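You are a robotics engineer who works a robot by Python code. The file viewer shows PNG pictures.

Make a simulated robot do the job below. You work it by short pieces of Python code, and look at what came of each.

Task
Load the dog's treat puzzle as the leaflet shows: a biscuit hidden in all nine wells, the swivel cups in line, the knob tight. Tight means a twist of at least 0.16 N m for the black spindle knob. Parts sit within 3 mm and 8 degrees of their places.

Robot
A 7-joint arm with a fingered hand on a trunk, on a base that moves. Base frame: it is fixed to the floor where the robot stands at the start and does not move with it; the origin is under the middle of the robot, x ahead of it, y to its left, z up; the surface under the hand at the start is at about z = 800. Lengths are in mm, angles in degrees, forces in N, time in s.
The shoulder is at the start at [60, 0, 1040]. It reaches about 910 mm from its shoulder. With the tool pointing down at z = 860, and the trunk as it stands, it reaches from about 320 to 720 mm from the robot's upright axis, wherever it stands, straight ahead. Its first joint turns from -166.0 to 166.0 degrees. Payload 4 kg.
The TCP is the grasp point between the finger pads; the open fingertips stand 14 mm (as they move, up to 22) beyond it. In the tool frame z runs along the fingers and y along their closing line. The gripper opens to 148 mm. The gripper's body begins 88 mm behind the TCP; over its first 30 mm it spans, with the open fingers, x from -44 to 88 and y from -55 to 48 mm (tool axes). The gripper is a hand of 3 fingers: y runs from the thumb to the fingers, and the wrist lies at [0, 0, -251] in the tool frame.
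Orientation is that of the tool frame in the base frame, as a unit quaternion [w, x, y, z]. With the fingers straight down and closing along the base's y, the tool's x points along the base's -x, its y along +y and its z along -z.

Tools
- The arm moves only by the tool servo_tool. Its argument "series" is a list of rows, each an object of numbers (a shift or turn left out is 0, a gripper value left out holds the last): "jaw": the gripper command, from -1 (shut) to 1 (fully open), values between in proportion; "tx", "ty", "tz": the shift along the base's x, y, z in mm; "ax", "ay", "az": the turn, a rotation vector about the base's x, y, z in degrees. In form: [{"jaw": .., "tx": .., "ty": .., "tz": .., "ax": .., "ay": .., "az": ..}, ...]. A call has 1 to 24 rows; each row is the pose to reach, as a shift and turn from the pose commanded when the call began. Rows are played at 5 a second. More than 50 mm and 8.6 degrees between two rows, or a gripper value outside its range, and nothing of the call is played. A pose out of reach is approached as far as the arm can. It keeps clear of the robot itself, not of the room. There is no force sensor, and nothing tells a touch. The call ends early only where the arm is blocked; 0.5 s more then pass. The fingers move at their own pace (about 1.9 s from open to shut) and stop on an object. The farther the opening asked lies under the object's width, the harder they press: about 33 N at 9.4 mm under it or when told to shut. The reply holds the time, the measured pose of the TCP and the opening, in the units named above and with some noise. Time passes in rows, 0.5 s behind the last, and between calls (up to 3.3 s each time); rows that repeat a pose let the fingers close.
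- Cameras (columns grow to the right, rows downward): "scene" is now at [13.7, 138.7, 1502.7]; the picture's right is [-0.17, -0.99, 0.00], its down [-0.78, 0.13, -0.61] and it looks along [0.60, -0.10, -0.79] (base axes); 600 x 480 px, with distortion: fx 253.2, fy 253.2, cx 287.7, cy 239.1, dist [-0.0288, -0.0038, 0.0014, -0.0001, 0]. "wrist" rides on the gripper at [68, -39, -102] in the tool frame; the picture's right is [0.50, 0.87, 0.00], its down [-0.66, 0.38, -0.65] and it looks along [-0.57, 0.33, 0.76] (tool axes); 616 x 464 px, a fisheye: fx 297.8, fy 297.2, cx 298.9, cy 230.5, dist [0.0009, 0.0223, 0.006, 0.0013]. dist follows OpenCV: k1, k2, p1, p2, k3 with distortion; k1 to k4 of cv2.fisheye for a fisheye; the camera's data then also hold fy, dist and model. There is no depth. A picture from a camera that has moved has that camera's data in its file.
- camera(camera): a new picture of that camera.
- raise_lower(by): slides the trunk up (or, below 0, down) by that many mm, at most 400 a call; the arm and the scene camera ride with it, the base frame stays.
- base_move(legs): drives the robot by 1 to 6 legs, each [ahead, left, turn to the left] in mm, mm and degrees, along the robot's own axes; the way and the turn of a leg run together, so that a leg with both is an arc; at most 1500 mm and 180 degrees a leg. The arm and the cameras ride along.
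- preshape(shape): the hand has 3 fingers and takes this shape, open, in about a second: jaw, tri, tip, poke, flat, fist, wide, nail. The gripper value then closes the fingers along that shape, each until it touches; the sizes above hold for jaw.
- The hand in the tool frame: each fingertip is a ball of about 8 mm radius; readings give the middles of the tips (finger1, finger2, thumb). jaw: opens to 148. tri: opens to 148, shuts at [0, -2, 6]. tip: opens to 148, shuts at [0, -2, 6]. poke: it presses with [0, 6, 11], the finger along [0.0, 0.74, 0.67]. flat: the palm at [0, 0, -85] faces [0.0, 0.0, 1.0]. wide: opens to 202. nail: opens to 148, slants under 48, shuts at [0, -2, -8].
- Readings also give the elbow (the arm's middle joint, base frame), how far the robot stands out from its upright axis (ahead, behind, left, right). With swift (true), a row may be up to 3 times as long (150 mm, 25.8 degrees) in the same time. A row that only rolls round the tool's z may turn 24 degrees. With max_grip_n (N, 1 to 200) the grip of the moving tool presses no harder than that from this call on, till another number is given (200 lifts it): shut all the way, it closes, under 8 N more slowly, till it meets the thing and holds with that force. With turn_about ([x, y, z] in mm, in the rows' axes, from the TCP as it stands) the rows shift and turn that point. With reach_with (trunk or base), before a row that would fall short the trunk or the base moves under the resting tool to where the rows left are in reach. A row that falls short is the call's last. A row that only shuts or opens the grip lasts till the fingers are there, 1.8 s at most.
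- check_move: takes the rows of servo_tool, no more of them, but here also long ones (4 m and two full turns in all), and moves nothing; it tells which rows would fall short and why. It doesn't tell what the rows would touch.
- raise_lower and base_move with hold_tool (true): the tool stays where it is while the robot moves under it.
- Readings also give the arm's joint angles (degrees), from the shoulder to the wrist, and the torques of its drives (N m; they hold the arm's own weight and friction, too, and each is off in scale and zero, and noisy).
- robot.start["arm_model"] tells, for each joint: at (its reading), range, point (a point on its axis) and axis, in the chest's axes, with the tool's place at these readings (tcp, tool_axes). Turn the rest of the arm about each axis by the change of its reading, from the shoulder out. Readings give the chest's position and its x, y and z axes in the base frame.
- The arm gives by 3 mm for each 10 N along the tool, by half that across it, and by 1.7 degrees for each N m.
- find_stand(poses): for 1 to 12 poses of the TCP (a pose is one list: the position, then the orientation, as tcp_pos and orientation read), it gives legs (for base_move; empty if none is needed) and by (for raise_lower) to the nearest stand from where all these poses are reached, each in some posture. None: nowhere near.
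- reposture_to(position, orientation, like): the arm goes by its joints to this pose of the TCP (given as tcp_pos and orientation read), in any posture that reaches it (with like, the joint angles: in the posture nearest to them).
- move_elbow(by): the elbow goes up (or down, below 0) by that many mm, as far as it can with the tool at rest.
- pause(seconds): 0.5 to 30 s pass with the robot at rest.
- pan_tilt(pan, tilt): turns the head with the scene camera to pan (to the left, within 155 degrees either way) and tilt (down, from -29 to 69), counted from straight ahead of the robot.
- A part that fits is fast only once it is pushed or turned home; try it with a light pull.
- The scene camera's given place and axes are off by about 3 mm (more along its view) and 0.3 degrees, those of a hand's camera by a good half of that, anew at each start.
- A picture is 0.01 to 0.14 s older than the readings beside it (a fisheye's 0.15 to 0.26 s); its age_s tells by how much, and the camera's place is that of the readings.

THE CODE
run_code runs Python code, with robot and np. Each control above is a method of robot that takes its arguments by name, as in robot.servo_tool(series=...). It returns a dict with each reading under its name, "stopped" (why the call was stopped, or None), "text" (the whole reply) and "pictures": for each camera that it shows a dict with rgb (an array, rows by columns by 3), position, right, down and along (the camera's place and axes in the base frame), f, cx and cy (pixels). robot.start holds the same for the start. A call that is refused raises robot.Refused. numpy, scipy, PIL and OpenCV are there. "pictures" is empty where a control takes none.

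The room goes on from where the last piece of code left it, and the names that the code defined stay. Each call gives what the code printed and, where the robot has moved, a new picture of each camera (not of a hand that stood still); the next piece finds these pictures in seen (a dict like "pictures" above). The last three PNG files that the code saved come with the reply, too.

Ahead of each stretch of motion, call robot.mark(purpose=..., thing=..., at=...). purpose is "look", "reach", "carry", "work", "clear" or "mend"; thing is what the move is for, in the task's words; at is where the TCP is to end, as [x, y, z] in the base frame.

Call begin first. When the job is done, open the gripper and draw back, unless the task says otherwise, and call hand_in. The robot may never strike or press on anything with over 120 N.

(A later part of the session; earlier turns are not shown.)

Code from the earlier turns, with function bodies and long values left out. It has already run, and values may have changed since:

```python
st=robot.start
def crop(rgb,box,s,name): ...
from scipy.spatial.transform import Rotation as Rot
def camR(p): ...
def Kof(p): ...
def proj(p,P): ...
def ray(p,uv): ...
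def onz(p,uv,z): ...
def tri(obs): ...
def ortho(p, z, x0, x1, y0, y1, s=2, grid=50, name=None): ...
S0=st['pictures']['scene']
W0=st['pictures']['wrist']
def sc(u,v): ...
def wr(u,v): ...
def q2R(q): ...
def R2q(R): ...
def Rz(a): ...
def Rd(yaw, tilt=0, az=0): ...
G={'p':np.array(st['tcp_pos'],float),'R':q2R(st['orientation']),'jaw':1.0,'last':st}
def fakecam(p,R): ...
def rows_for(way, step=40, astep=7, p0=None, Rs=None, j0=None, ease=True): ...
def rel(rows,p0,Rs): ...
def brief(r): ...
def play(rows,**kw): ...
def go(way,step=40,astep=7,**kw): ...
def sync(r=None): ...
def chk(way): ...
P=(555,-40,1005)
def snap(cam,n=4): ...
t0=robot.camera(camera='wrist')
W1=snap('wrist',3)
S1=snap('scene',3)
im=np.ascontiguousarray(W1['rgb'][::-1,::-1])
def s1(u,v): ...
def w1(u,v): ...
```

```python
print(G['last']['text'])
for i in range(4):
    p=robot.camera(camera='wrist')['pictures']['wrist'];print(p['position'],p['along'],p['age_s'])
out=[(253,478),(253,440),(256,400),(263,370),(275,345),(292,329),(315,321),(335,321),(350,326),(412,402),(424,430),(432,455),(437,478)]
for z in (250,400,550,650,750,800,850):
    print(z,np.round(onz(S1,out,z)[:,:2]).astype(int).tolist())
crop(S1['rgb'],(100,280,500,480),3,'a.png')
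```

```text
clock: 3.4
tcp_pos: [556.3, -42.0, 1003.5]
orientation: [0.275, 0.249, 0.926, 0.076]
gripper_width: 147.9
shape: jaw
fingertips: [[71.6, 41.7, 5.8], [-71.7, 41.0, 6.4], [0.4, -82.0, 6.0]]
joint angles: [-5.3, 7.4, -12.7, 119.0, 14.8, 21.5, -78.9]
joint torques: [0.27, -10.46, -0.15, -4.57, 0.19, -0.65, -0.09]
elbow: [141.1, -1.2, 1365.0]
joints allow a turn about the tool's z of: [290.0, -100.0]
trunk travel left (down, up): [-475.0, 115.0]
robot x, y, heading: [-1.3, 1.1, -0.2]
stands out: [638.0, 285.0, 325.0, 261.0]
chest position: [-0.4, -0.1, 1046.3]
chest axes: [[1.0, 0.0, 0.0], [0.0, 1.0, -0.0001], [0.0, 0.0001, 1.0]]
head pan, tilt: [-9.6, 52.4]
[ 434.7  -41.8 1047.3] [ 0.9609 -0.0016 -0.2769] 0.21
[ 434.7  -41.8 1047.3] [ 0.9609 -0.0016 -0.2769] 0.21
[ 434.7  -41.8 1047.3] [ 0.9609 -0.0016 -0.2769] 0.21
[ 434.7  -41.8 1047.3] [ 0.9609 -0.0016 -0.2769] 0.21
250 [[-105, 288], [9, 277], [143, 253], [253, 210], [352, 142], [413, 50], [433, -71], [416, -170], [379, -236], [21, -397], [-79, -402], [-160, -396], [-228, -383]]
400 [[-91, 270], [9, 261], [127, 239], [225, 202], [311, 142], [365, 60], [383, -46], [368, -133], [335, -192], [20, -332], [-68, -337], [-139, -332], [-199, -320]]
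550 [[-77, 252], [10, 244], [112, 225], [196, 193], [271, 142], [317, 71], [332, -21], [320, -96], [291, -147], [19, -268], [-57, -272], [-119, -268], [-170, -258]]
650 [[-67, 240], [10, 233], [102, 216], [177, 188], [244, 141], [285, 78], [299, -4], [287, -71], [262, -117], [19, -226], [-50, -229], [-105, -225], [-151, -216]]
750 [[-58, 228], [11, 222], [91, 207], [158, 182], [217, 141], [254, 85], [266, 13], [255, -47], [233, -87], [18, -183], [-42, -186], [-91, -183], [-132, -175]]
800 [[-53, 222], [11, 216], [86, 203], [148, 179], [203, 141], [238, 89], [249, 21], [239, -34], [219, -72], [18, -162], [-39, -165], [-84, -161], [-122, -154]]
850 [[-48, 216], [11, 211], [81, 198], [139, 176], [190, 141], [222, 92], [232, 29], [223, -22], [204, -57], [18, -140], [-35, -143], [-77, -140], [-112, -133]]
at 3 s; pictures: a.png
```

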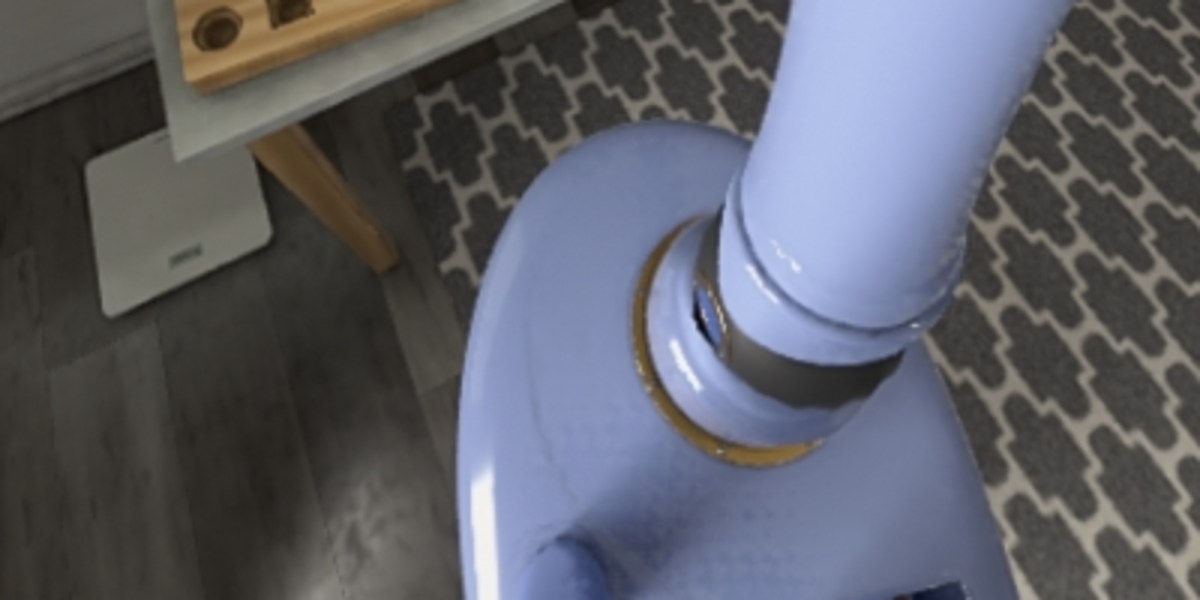

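```python
ortho(S1,0,-400,1400,-600,1600,0.55,200,'a.png')
ortho(S1,803,200,1100,-300,700,1.2,50,'b.png')
am=st['arm_model']
print(robot.find_stand(poses=[[870,440,812]+R2q(Rd(0)),[880,330,812]+R2q(Rd(0)),[420,270,860]+R2q(Rd(0)),[400,410,860]+R2q(Rd(0))])['text'])
```

```text
legs: [[450.0, 0.0, 0.0]]
by: 100.0
at 3 s; pictures: scene, wrist, a.png, b.png
```

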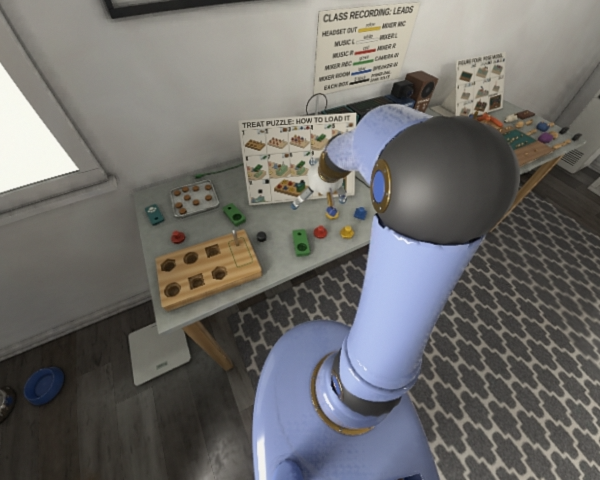

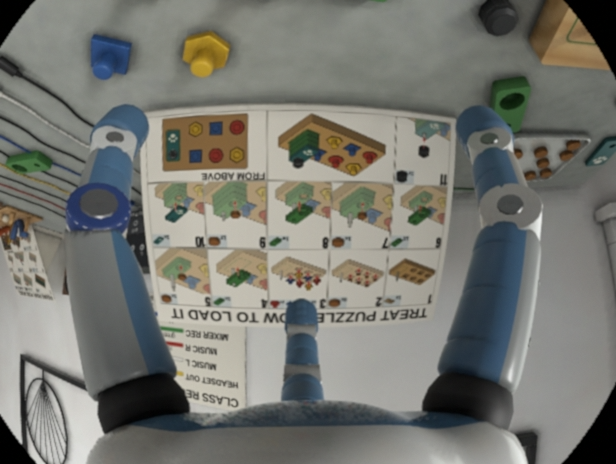

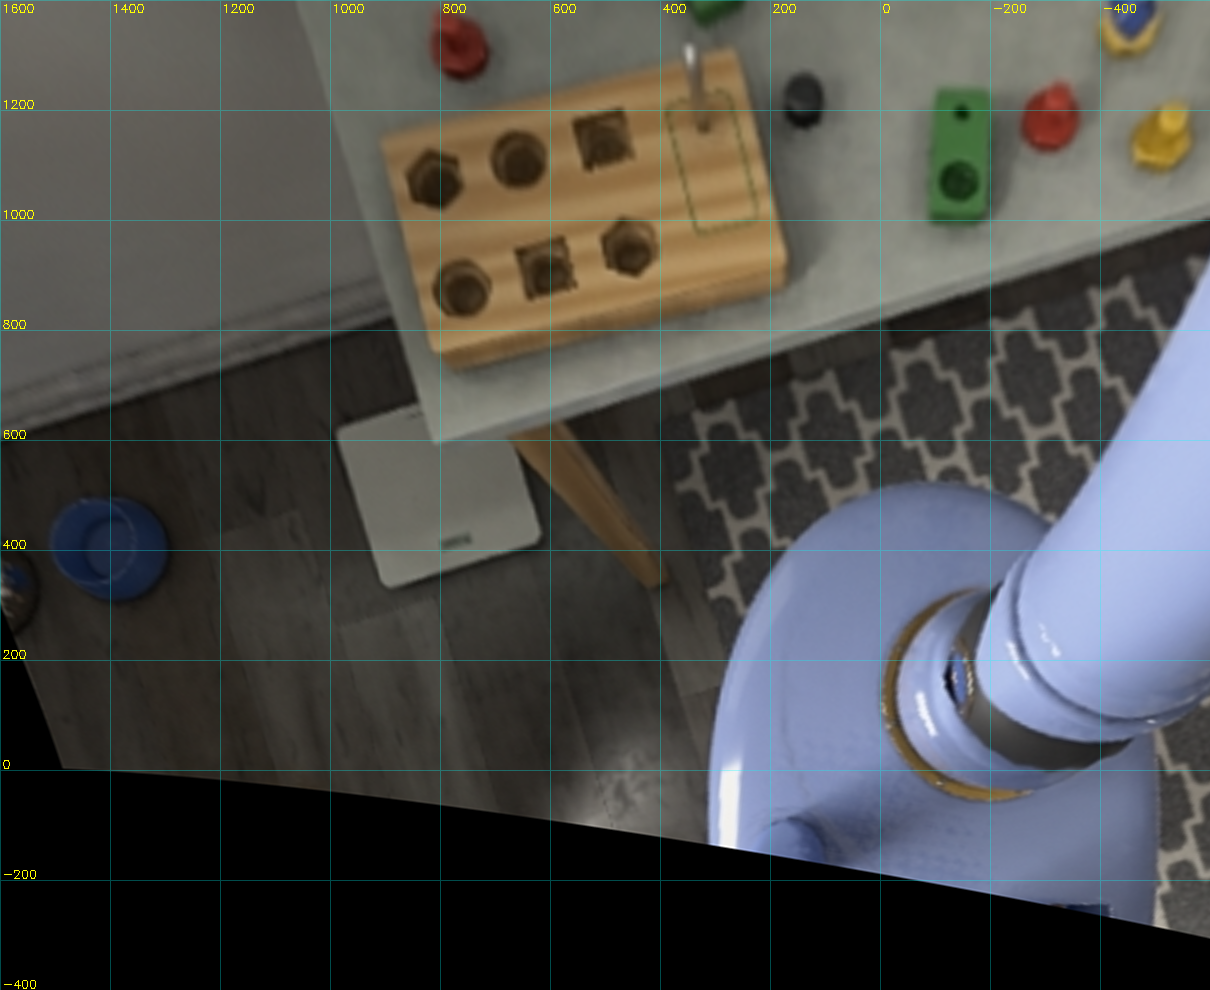

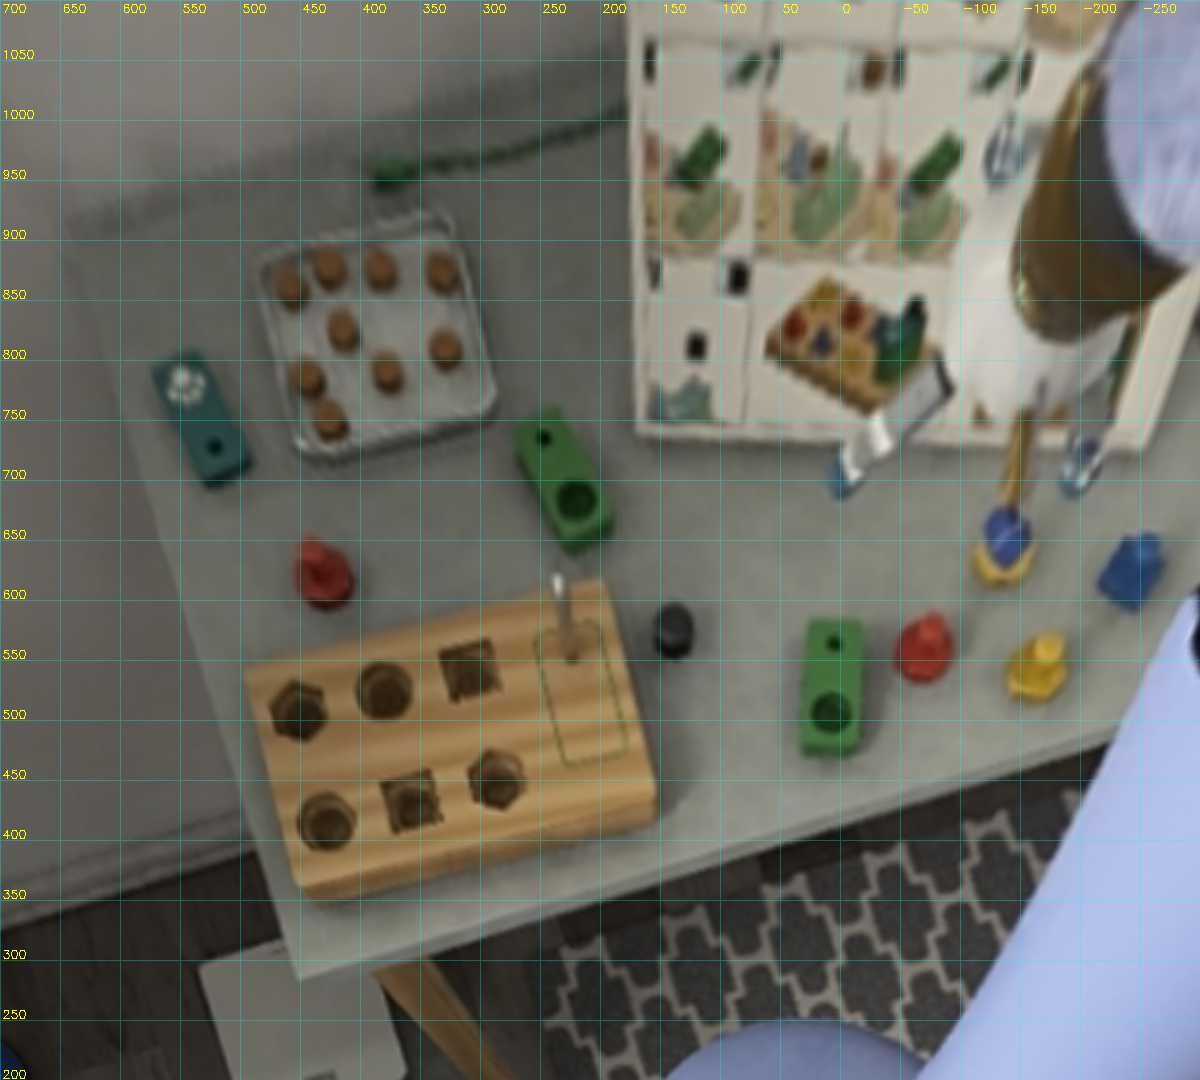

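```python
from scipy.optimize import least_squares
def c3(u,v): return (100+(u+.5)/3-.5,280+(v+.5)/3-.5)
ring=[c3(*a) for a in [(700,216),(660,243),(638,283),(631,325),(640,375),(668,420),(705,451),(750,466),(790,461),(820,445)]]
for z in (700,750,780,800,820,850,880):
    P=onz(S1,ring,z)[:,:2]
    s=least_squares(lambda a:np.linalg.norm(P-a[:2],axis=1)-a[2],[60,0,80]);print(z,np.round(s.x,1),np.round(s.cost,1))
AX=np.array(am['axis']);PT=np.array(am['point']);AT=np.array(am['at']);RG=np.array(am['range'])
TCP0=np.array(am['tcp']);TR0=np.array(am['tool_axes']).T
def fk(q):
    R=np.eye(3);t=np.zeros(3);pts=[]
    for i in range(7):
        pts.append(R@PT[i]+t)
        Ri=Rot.from_rotvec(AX[i]/np.linalg.norm(AX[i])*np.radians(q[i]-AT[i])).as_matrix()
        t=t+R@(PT[i]-Ri@PT[i]);R=R@Ri
    return R@TCP0+t,R@TR0,pts
p,R,pts=fk(G['last']['joint angles']);print(p+G['last']['chest position'],G['last']['tcp_pos'])
print(np.linalg.norm(PT[3]-PT[1]),np.linalg.norm(PT[5]-PT[3]))
p,R,pts=fk([0,90,0,2,0,88,-90]);print(p,np.round(pts))
```

```text
700 [ 79.5 -40.9 103.5] 1.3
750 [ 75.4 -29.7  97.1] 1.1
780 [ 73.  -23.   93.2] 1.0
800 [ 71.3 -18.5  90.6] 1.0
820 [ 69.7 -14.   88.1] 0.9
850 [67.2 -7.3 84.2] 0.8
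880 [64.8 -0.6 80.3] 0.8
[555.1280714  -41.15843484 998.37427422] [556.3, -42.0, 1003.5]
338.59199636140255 325.38515639162154
[ 7.21087066e+02 -4.36798370e-02 -2.67568918e+02] [[  60.   -0. -168.]
 [  60.   -0.   -6.]
 [ 161.   -0.   -6.]
 [ 397.   -0.  -42.]
 [ 501.   -0.   -9.]
 [ 721.   -0.  -17.]
 [ 721.   -0.  -87.]]
at 3 s; pictures: none, as the robot has not moved
```

```python
Rl=Rd(-115,28,-85)
Pl=(110,470,790)
c=fakecam(Pl,Rl);print(c['position'],c['along'])
print(proj(c,[(60,0,880),(300,0,650),(400,0,200),(340,405,0),(287,452,800),(420,0,780),(420,0,600)]).round())
way=[((440,230,1030),Rd(-70),1),((200,440,960),Rd(-105,15,-85),1),(Pl,Rl,1)]
chk(way)
```

```text
[ 97.99255737 587.13044376 843.24293819] [ 0.07889379 -0.92869267 -0.36236129]
[[253. 359.]
 [369. 248.]
 [384. 103.]
 [391. -57.]
 [555. 252.]
 [424. 306.]
 [415. 229.]]
every row is in reach
fingertips at the last pose, as now bent (base frame): [[178.0, 508.0, 763.0], [117.0, 394.0, 821.0], [37.0, 496.0, 764.0]]
at 3 s; pictures: scene, wrist
```

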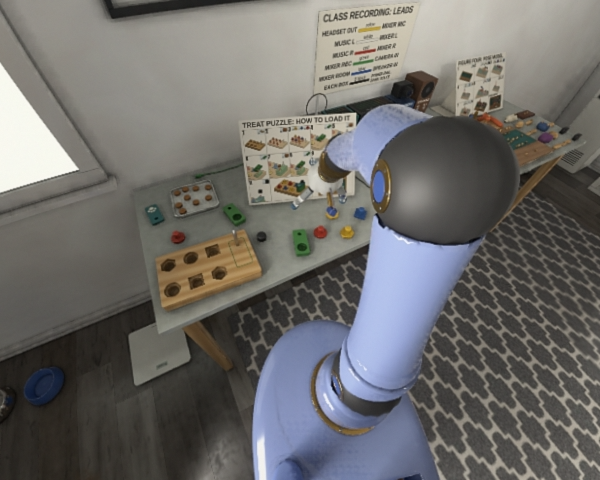

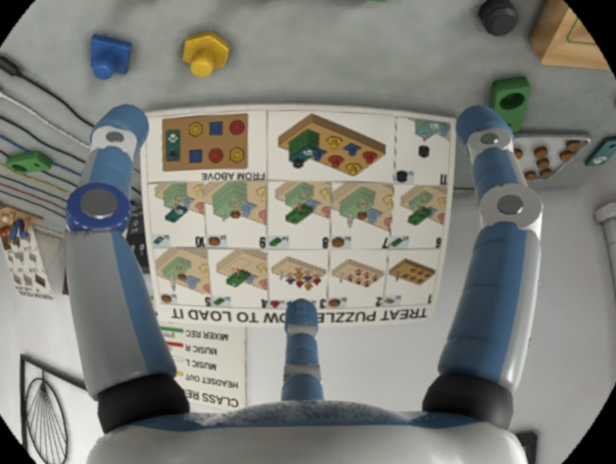

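```python
Rl=Rd(-107,26,-77);Pl=(135,470,800)
way=[((440,220,1030),Rd(-65,10,-20),1),((215,440,965),Rd(-98,18,-70),1),(Pl,Rl,1)]
robot.mark(purpose='look',thing='gap between trunk and table',at=list(Pl))
r=go(way,step=42)
W2=snap('wrist',2);S2=snap('scene',2)
crop(np.ascontiguousarray(W2['rgb'][::-1,::-1]),(0,0,616,464),2.2,'a.png')
crop(S2['rgb'],(300,40,600,300),4,'b.png')
print(r['text'])
```

```text
t 7.9 tcp [135.6, 468.6, 797.5] err [ 0.6 -1.4 -2.5] rot err [-0.1 -0.1 -0.2] w 147.9 stopped None 
   q [-84.7, 57.2, 0.5, 71.7, -8.5, 76.4, 106.1] tq [0.34, -21.09, 0.02, -3.65, 0.01, 0.47, -0.09]
clock: 7.9
tcp_pos: [135.6, 468.6, 797.5]
orientation: [0.207, 0.784, 0.578, -0.09]
gripper_width: 147.9
shape: jaw
fingertips: [[71.6, 41.7, 5.8], [-71.7, 41.0, 6.4], [0.4, -82.0, 6.0]]
joint angles: [-84.7, 57.2, 0.5, 71.7, -8.5, 76.4, 106.1]
joint torques: [0.34, -21.09, 0.02, -3.65, 0.01, 0.47, -0.09]
elbow: [87.8, 298.9, 1192.5]
joints allow a turn about the tool's z of: [90.0, -310.0]
trunk travel left (down, up): [-475.0, 115.0]
robot x, y, heading: [-1.3, 1.1, -0.2]
stands out: [261.0, 285.0, 625.0, 261.0]
chest position: [-0.5, -0.2, 1046.7]
chest axes: [[1.0, 0.0, 0.0001], [0.0, 1.0, 0.0], [-0.0001, 0.0, 1.0]]
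head pan, tilt: [-9.6, 52.4]
at 8 s; pictures: scene, wrist, a.png, b.png
```

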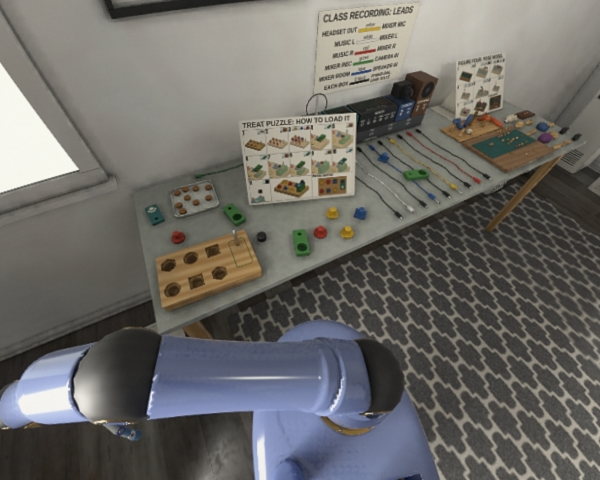

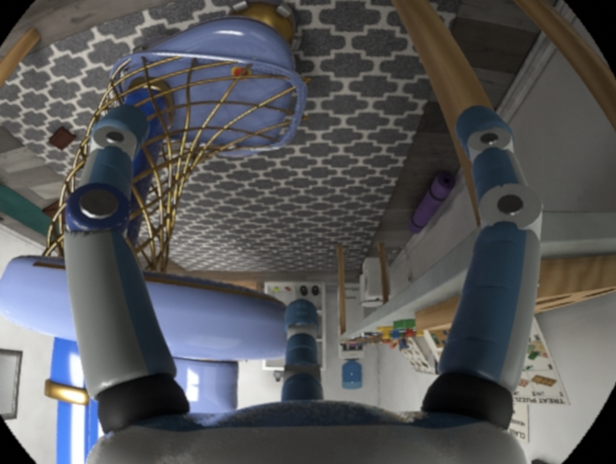

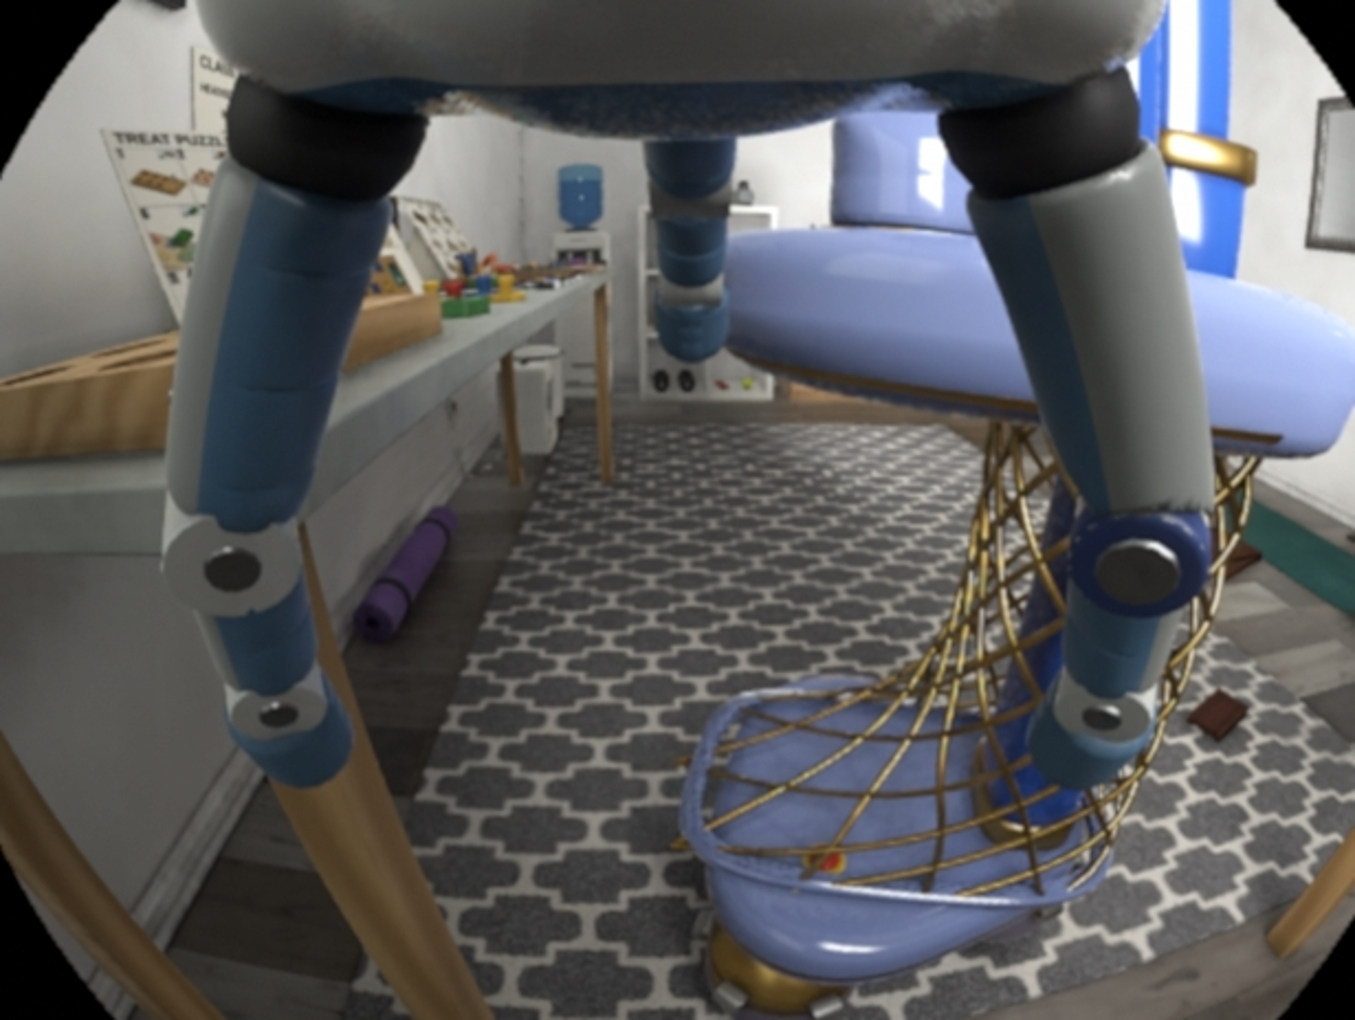

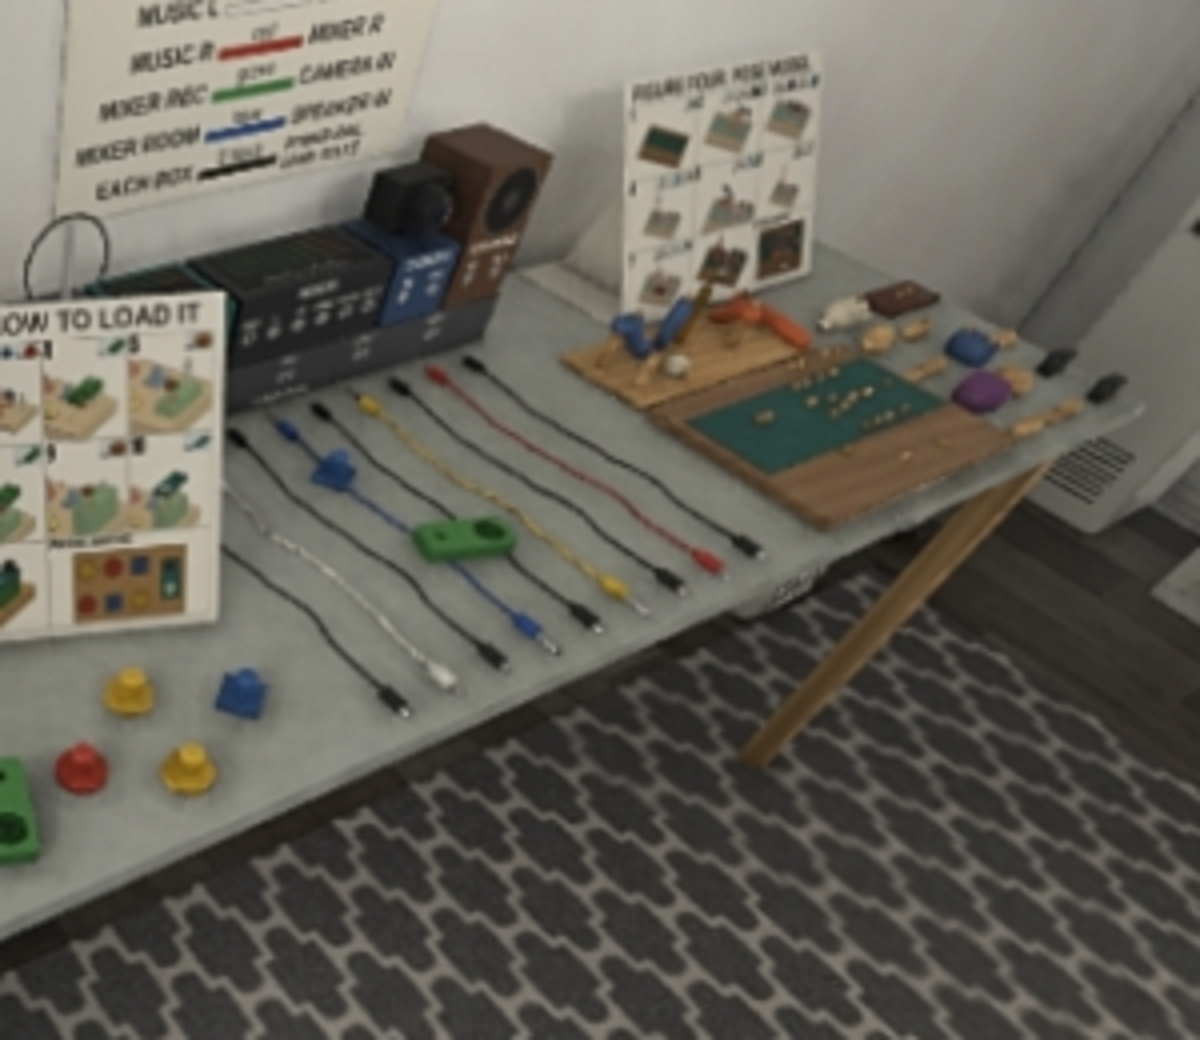

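```python
def w2(u,v): return (615-((u+.5)/2.2-.5),463-((v+.5)/2.2-.5))
def onplane(p,uv,n,d):
    r=ray(p,uv);o=np.array(p['position']);n=np.array(n,float);t=(d-o@n)/(r@n);return o+r*t[:,None]
e0,e1=onz(S2,[(158.5,333),(583,141.5)],800)[:,:2]
print('edge',e0,e1)
ev=(e0-e1)/np.linalg.norm(e0-e1);eu=np.array([ev[1],-ev[0]]);TA=np.degrees(np.arctan2(eu[1],eu[0]));UE=e0@eu;print(TA,UE,e0@ev)
def uv_(P): P=np.atleast_2d(P);return np.round(np.c_[P[:,:2]@eu,P[:,:2]@ev,P[:,2:]],1)
def xy_(u,v): return u*eu+v*ev
print('front edge top/bottom',uv_(onplane(W2,[w2(450,355),w2(450,400),w2(340,425),w2(340,490)],[eu[0],eu[1],0],UE)))
print('end edge top/bottom',uv_(onplane(W2,[w2(80,497),w2(80,553)],[ev[0],ev[1],0],e0@ev)))
print('leg foot',uv_(onz(S1,[c3(381,270),c3(398,260),c3(370,262)],0)))
print('leg edges at v=290',uv_(onplane(W2,[w2(303,530),w2(345,690),w2(420,880),w2(487,1015),w2(393,1015),w2(272,790)],[ev[0],ev[1],0],290)))
print('platform on y=0',onplane(W2,[w2(725,270),w2(740,237),w2(780,229),w2(835,226),w2(835,120),w2(730,350)],[0,1,0],0).round())
print('platform on y=180',onplane(W2,[w2(950,232),w2(950,410),w2(1250,450),w2(1250,280)],[0,1,0],180).round())
for z in(200,250,300):print('rim',z,onz(W2,[w2(715,715),w2(690,780),w2(683,830),w2(710,868),w2(800,888),w2(950,900),w2(1070,897),w2(1110,860),w2(770,692)],z)[:,:2].round().tolist())
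print('wheel',onz(W2,[w2(695,935),w2(710,990),w2(840,1005)],80).round().tolist())
ortho(W2,250,-400,500,-500,500,1,100,'a.png')
ortho(S2,803,450,1150,-900,-100,1.5,50,'b.png')
```

```text
edge [286.24813671 452.99314016] [  949.65891674 -1663.93740379]
17.400122256231267 408.61368323114857 346.6635814065312
front edge top/bottom [[408.6  98.4 794.4]
 [408.6 108.4 766. ]
 [408.6 270.2 794. ]
 [408.6 280.8 768.9]]
end edge top/bottom [[488.1 346.7 795.5]
 [499.1 346.7 773.2]]
leg foot [[444.5 299.    0. ]
 [446.5 266.    0. ]
 [466.1 312.5   0. ]]
leg edges at v=290 [[425.7 290.  755.3]
 [428.2 290.  671.9]
 [429.5 290.  521.5]
 [432.1 290.  321.7]
 [520.7 290.  302.6]
 [502.5 290.  595.1]]
platform on y=0 [[218.   0. 838.]
 [205.   0. 867.]
 [170.   0. 875.]
 [122.   0. 879.]
 [123.   0. 973.]
 [213.   0. 765.]]
platform on y=180 [[  50.  180.  873.]
 [  42.  180.  765.]
 [-178.  180.  762.]
 [-153.  180.  872.]]
rim 200 [[255.0, -167.0], [260.0, -25.0], [248.0, 63.0], [203.0, 114.0], [96.0, 124.0], [-81.0, 123.0], [-232.0, 114.0], [-301.0, 56.0], [181.0, -240.0]]
rim 250 [[244.0, -110.0], [249.0, 21.0], [238.0, 102.0], [196.0, 150.0], [97.0, 159.0], [-66.0, 158.0], [-206.0, 149.0], [-270.0, 96.0], [176.0, -177.0]]
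rim 300 [[233.0, -53.0], [238.0, 67.0], [227.0, 142.0], [189.0, 185.0], [98.0, 194.0], [-51.0, 192.0], [-180.0, 185.0], [-238.0, 136.0], [171.0, -115.0]]
wheel [[215.0, 142.0, 80.0], [180.0, 217.0, 80.0], [24.0, 212.0, 80.0]]
at 8 s; pictures: a.png, b.png
```

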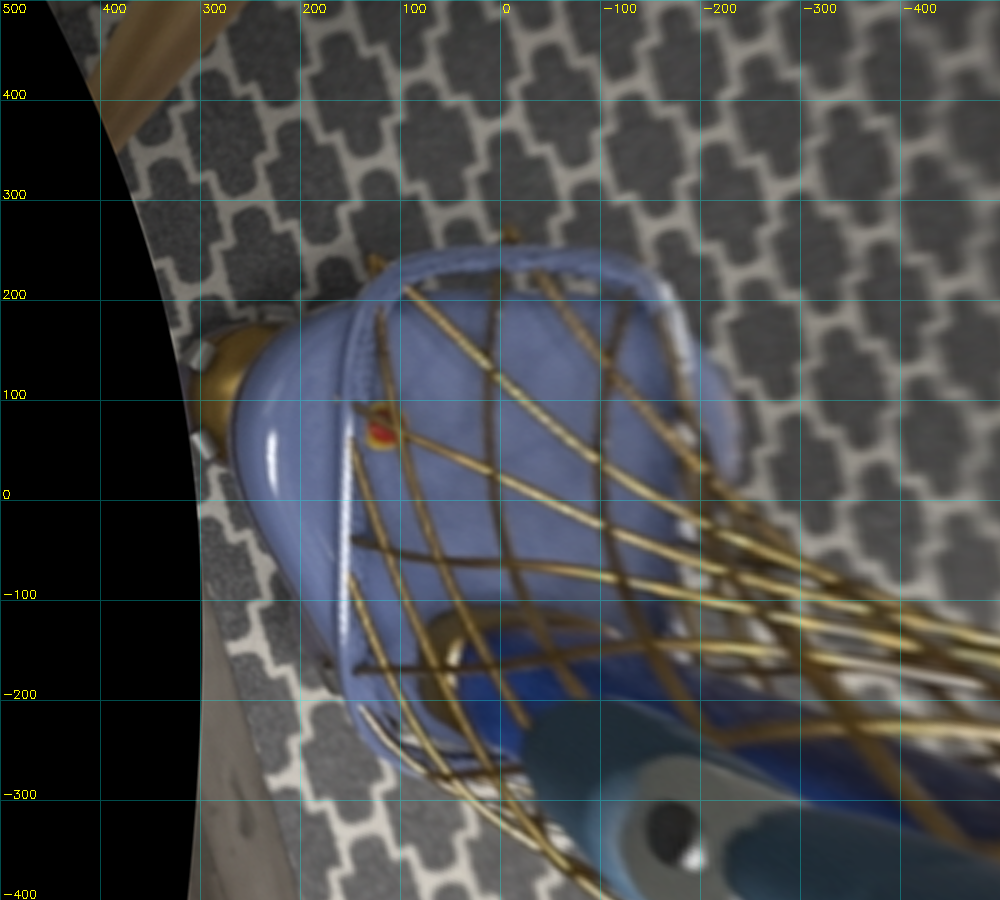

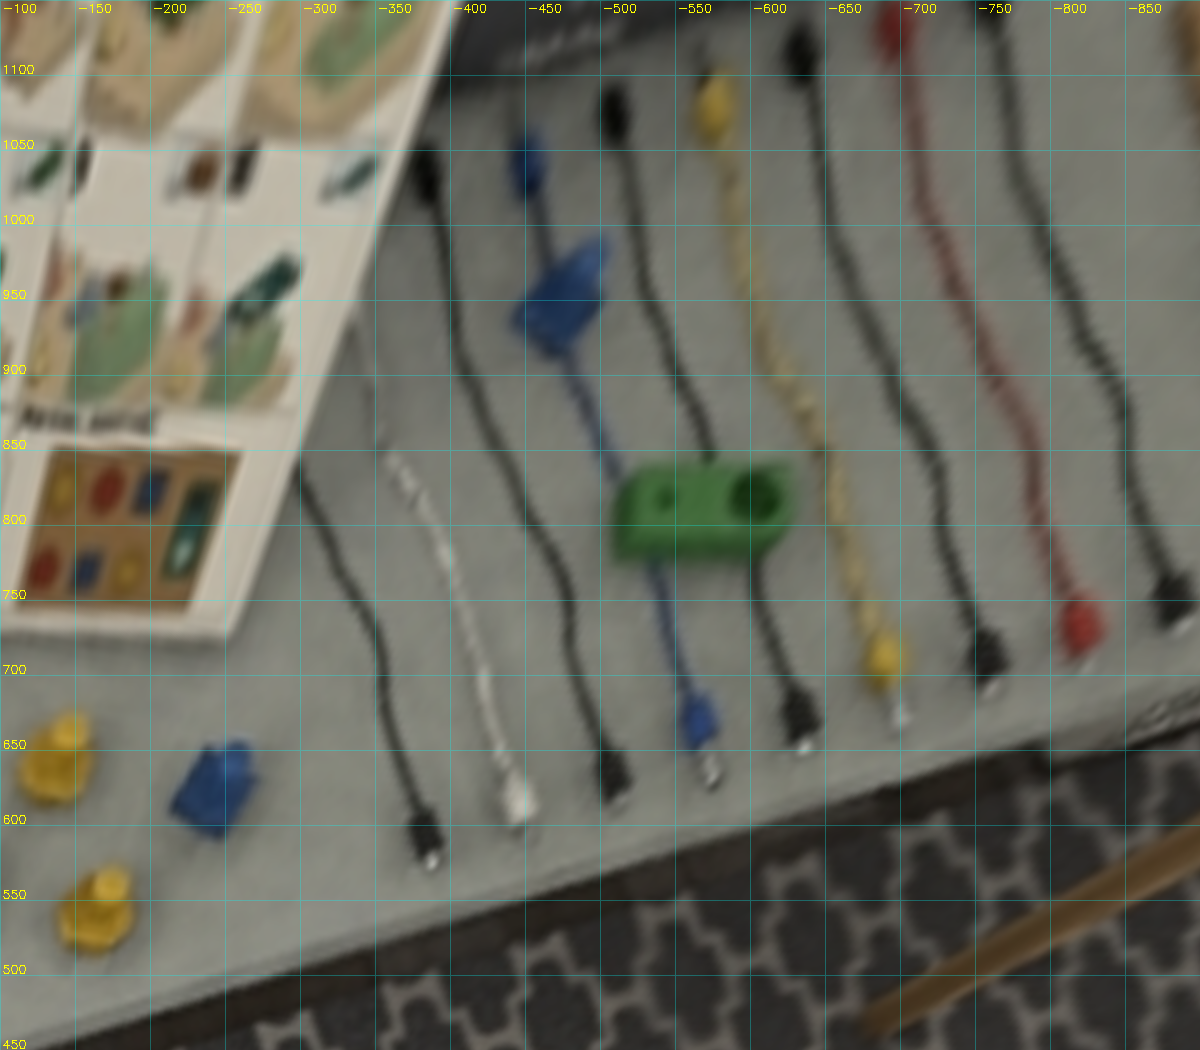

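```python
P=(375,75,1135)
robot.mark(purpose='reach',thing='stand for the biscuit tray',at=[522,341,1000])
r=go([((190,440,960),Rd(-95,15,-70),1),((320,270,1090),Rd(-65,5,-70),1),(P,Rd(-40),1)],step=45)
r=robot.raise_lower(by=-135);print(r['text'])
r=robot.base_move(legs=[[90,0,29.6]]);print(r['text']);sync(r)
print(xy_(252,25))
```

```text
t 11.5 tcp [373.7, 73.4, 1132.2] err [-1.3 -1.6 -2.8] rot err [-0.  -0.   0.4] w 147.9 stopped None 
   q [-34.1, -7.3, -18.6, 103.6, -2.3, 83.3, -34.4] tq [-0.32, -6.74, 0.1, -4.26, 0.03, 0.03, 0.0]
clock: 13.7
tcp_pos: [373.9, 73.9, 998.0]
orientation: [0.001, 0.341, 0.94, -0.001]
gripper_width: 147.9
shape: jaw
fingertips: [[71.6, 41.7, 5.8], [-71.7, 41.0, 6.4], [0.4, -82.0, 6.0]]
joint angles: [-37.0, -7.3, -21.2, 103.4, -2.8, 83.4, -33.9]
joint torques: [0.06, -6.05, 0.0, -4.03, 0.07, 0.0, -0.03]
elbow: [61.6, -15.3, 1245.4]
trunk travel left (down, up): [-340.0, 250.0]
robot x, y, heading: [-1.3, 1.1, -0.2]
stands out: [465.0, 285.0, 325.0, 261.0]
chest position: [0.6, 0.3, 910.7]
chest axes: [[1.0, 0.0, 0.0], [0.0, 1.0, -0.0001], [0.0, 0.0001, 1.0]]
head pan, tilt: [-9.6, 52.4]
clock: 15.5
tcp_pos: [374.9, 272.1, 996.7]
orientation: [0.002, 0.088, 0.996, -0.001]
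gripper_width: 147.9
shape: jaw
fingertips: [[71.6, 41.7, 5.8], [-71.7, 41.0, 6.4], [0.4, -82.0, 6.0]]
joint angles: [-37.0, -7.3, -21.1, 103.5, -2.9, 83.3, -33.8]
joint torques: [-0.1, -6.61, -0.03, -4.19, 0.09, -0.03, -0.01]
elbow: [147.7, 38.6, 1242.6]
trunk travel left (down, up): [-340.0, 250.0]
robot x, y, heading: [85.6, 23.7, 29.7]
stands out: [465.0, 349.0, 325.0, 306.0]
chest position: [85.7, 22.5, 910.6]
chest axes: [[0.8687, 0.4954, 0.0002], [-0.4954, 0.8687, -0.0001], [-0.0002, -0.0001, 1.0]]
head pan, tilt: [-9.6, 52.4]
[232.99233128  99.21478501]
at 16 s; pictures: scene, wrist
```

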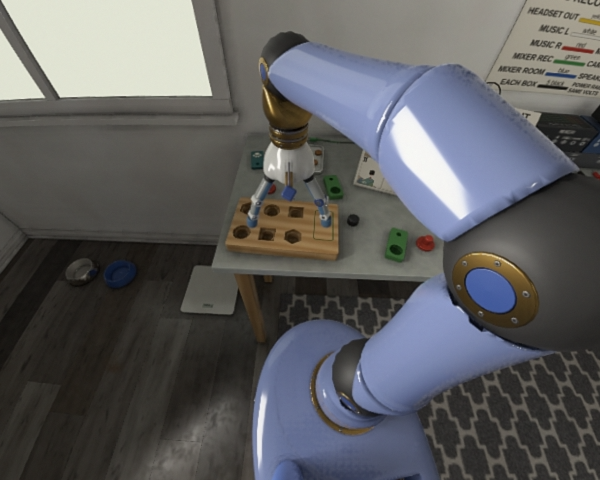

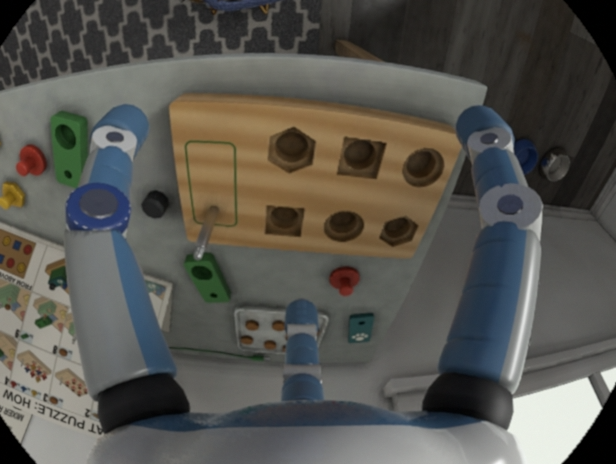

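```python
W3=snap('wrist',3);S3=snap('scene',3);r3=r
def leg_to(u,v,head=None):
    x,y,h=G['last']['robot x, y, heading'];d=xy_(u,v)-np.array([x,y]);a=np.radians(h)
    dt=0 if head is None else TA+head-h
    a2=a+np.radians(dt)/2
    return [float(d@[np.cos(a2),np.sin(a2)]),float(d@[-np.sin(a2),np.cos(a2)]),float(dt)]
L=leg_to(250,25);print(L)
r=robot.base_move(legs=[L]);print(r['text']);sync(r)
W4=snap('wrist',4);S4=snap('scene',3);r4=r
crop(np.ascontiguousarray(W4['rgb'][::-1,::-1]),(130,120,490,464),3.5,'a.png')
crop(np.ascontiguousarray(W3['rgb'][::-1,::-1]),(130,90,490,400),3.5,'b.png')
```

```text
[163.48998670717194, -7.006229519647812, 0.0]
clock: 17.2
tcp_pos: [521.4, 348.1, 1001.2]
orientation: [0.002, 0.088, 0.996, -0.001]
gripper_width: 147.9
shape: jaw
fingertips: [[71.6, 41.7, 5.8], [-71.7, 41.0, 6.4], [0.4, -82.0, 6.0]]
joint angles: [-37.0, -7.3, -21.1, 102.6, -2.8, 84.1, -33.8]
joint torques: [-0.02, -7.11, 0.1, -3.96, -0.05, -0.02, 0.06]
elbow: [293.5, 116.8, 1246.2]
trunk travel left (down, up): [-340.0, 250.0]
robot x, y, heading: [231.0, 99.5, 29.6]
stands out: [465.0, 317.0, 326.0, 301.0]
chest position: [233.2, 99.0, 911.5]
chest axes: [[0.8687, 0.4954, 0.0002], [-0.4954, 0.8687, -0.0005], [-0.0004, 0.0003, 1.0]]
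head pan, tilt: [-9.6, 52.4]
at 17 s; pictures: scene, wrist, a.png, b.png
```

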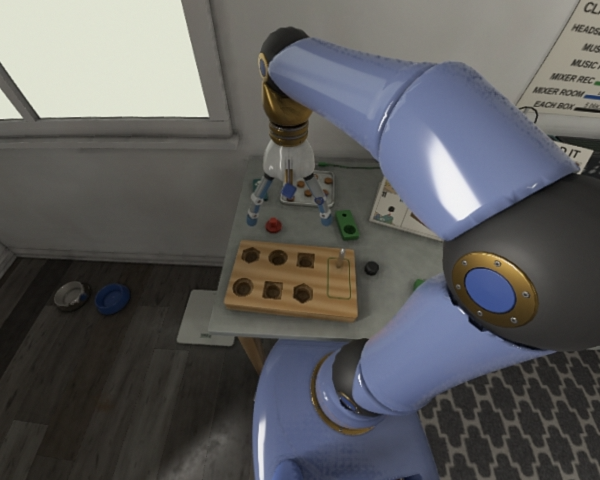

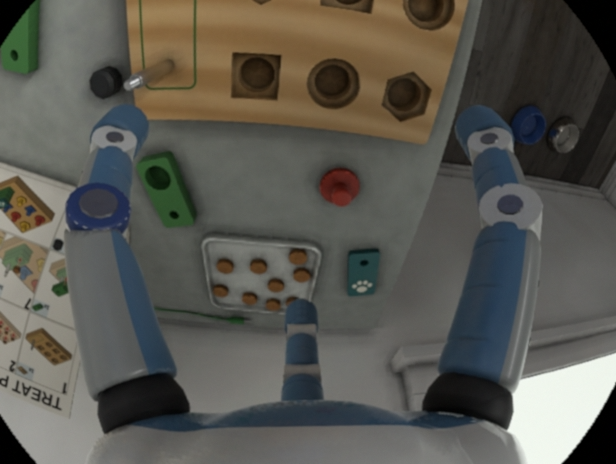

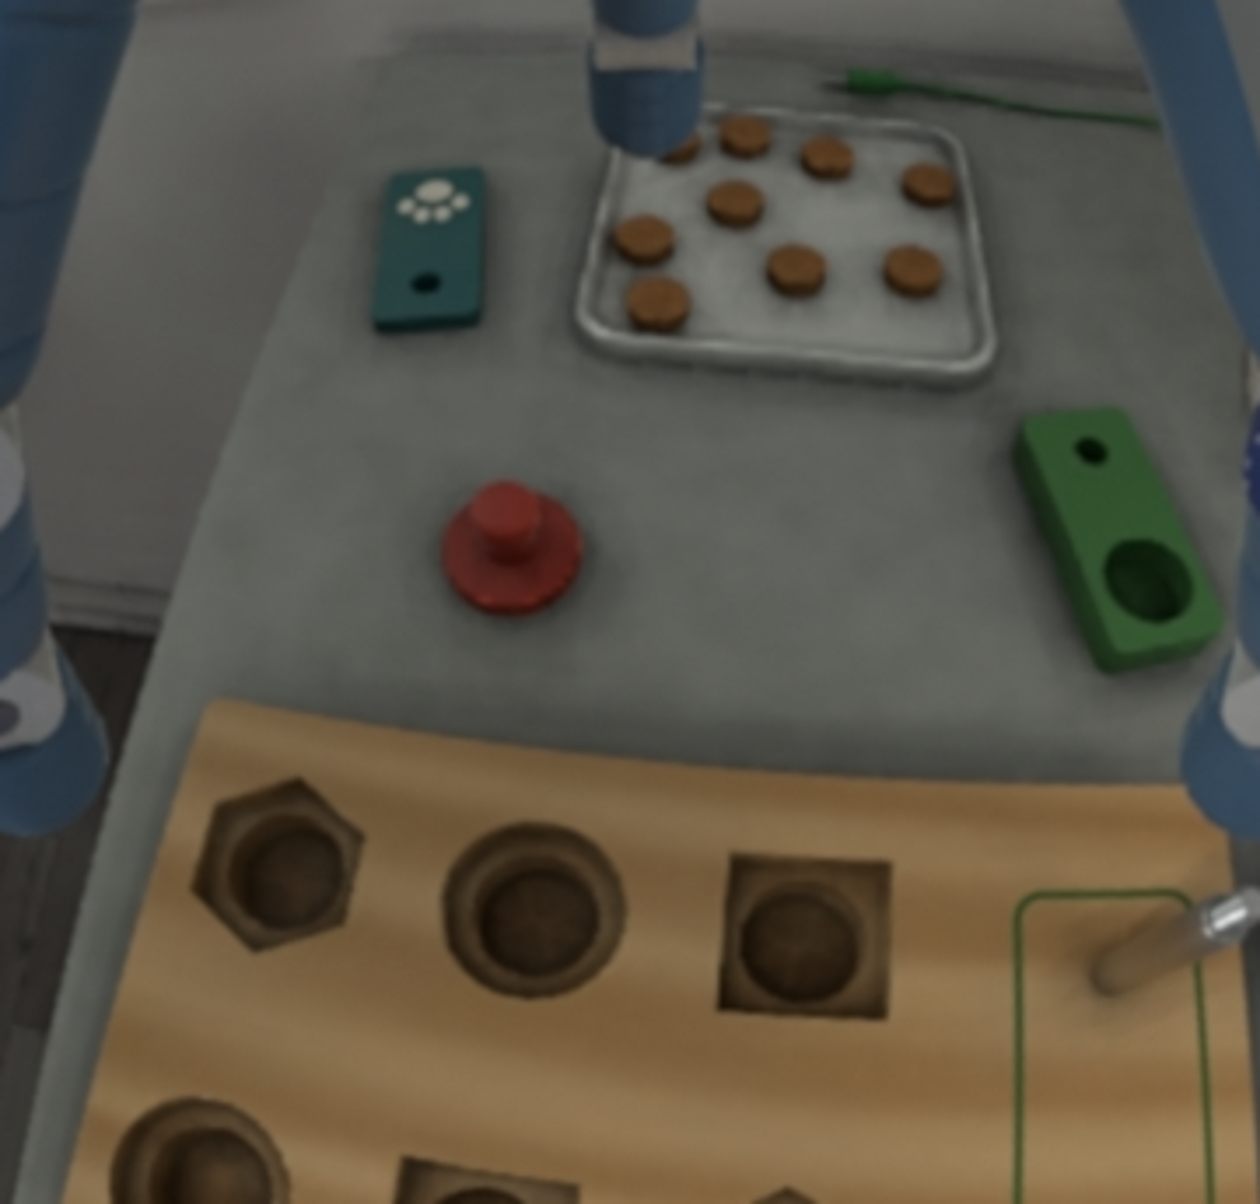

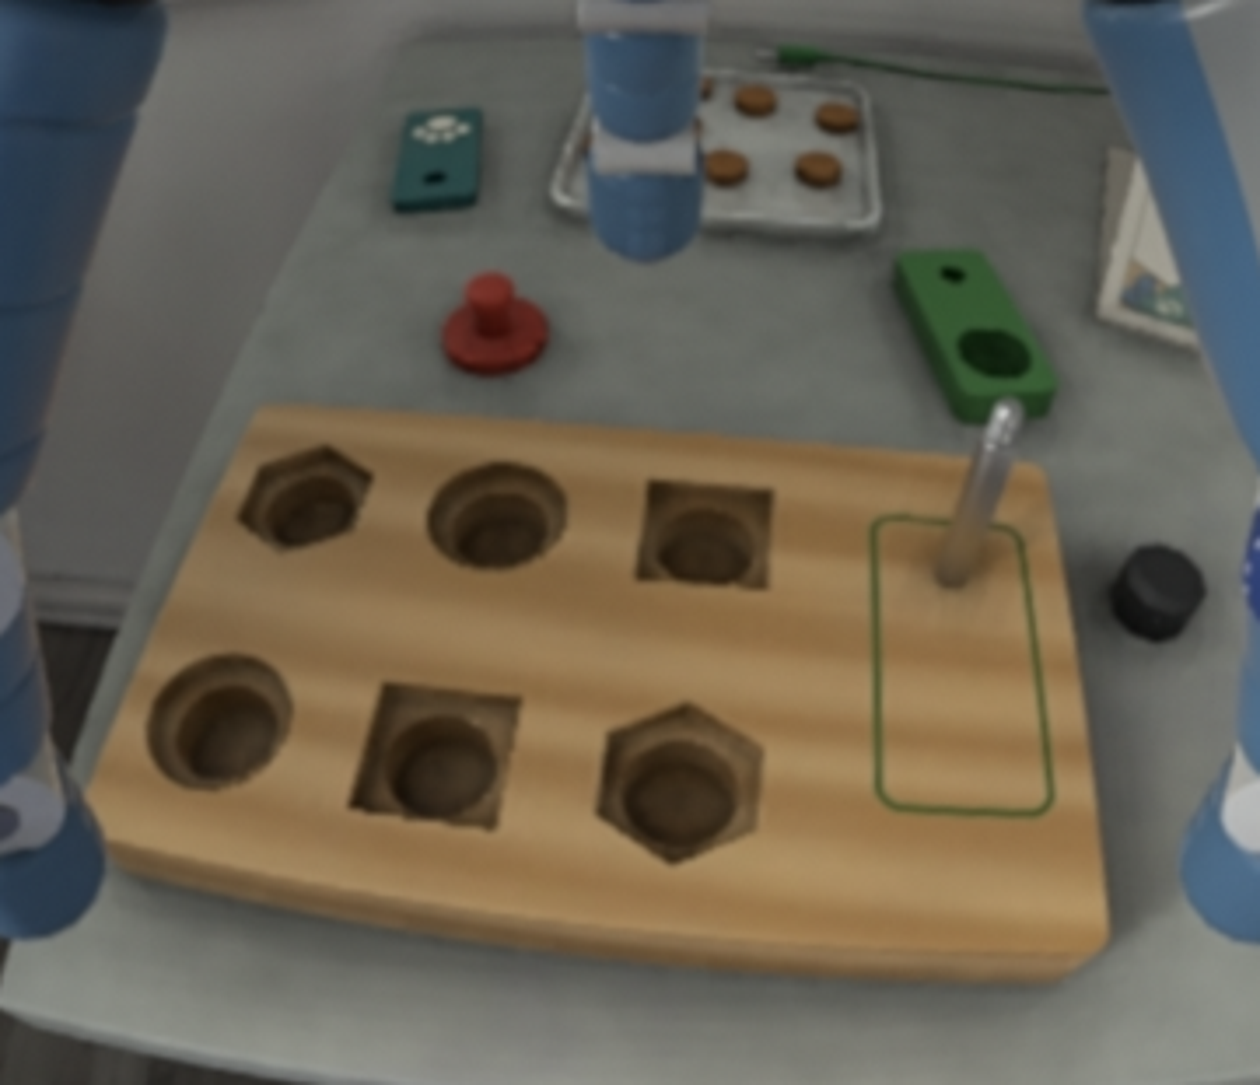

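```python
def w4(u,v): return (615-(130+(u+.5)/3.5-.5),463-(120+(v+.5)/3.5-.5))
def w3(u,v): return (615-(130+(u+.5)/3.5-.5),463-(90+(v+.5)/3.5-.5))
F={'sqFL':((731,853),(649,480)),'sqFR':((892,861),(775,489)),'sqNR':((887,1019),(768,590)),'sqNL':((718,1010),(636,580)),
'hexT':((298,776),(327,446)),'hexB':((257,953),(286,551)),'hexL':((191,888),(237,517)),'hexR':((366,838),(374,479)),
'sq2FL':((403,1157),(385,683)),'sq2FR':((579,1186),(522,697)),'hex2T':((787,1188),(687,702)),
'spbase':((1110,976),(953,572)),'lidhole':((426,283),(434,177)),'cuphole':((1091,450),(952,274)),'cupwell':((1149,580),(995,353)),
'redtop':((505,508),(489,290)),'b1':((796,266),(727,164)),'b2':((913,267),(819,166)),'b3':((828,155),(755,98)),'b4':((930,182),(837,114))}
for n,(a,b) in F.items():
    X,e=tri([(W4,w4(*a)),(W3,w3(*b))]);print(n,X.round(1),e)
ortho(W4,834,330,620,120,500,3,50,'a.png');ortho(W3,834,330,620,120,500,3,50,'b.png');ortho(S4,834,330,620,120,500,3,50,'c.png')
```

```text
sqFL [527.3 327.1 832.9] [[-1.0, 0.2], [0.8, -0.1]]
sqFR [538.2 285.1 832.7] [[-1.3, 0.3], [1.0, -0.3]]
sqNR [496.  275.4 832.7] [[-1.1, 0.2], [0.8, -0.2]]
sqNL [486.1 316.7 831.8] [[-1.2, 0.2], [1.0, -0.1]]
hexT [504.  445.9 831.6] [[-1.3, -0.1], [1.0, 0.1]]
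hexB [453.5 430.5 835.6] [[-1.4, -0.1], [1.1, 0.1]]
hexL [460.7 457.1 834.4] [[-1.1, -0.1], [0.9, 0.1]]
hexR [495.6 419.7 831.7] [[-1.0, -0.0], [0.8, 0.0]]
sq2FL [422.2 374.3 832.9] [[-1.4, 0.0], [1.1, 0.0]]
sq2FR [432.4 332.7 834.1] [[-1.5, 0.1], [1.2, -0.1]]
hex2T [447.8 286.5 833.8] [[-1.4, 0.2], [1.1, -0.2]]
spbase [520.7 219.6 835.5] [[-1.5, 0.5], [1.2, -0.4]]
lidhole [716.1 519.3 809.2] [[-0.4, -0.0], [0.3, 0.0]]
cuphole [715.2 242.8 815.3] [[-0.4, 0.2], [0.3, -0.1]]
cupwell [662.9 216.7 816.2] [[-0.5, 0.2], [0.4, -0.2]]
redtop [612.2 430.9 828. ] [[-0.5, 0.0], [0.3, -0.0]]
b1 [782.6 375.1 807. ] [[-0.8, 0.2], [0.6, -0.2]]
b2 [799.9 326.7 807.5] [[-0.4, 0.2], [0.3, -0.1]]
b3 [865.7 380.9 808.3] [[0.0, -0.0], [-0.0, 0.0]]
b4 [860.2 329.1 810.9] [[-0.1, 0.1], [0.1, -0.0]]
at 17 s; pictures: a.png, b.png, c.png
```

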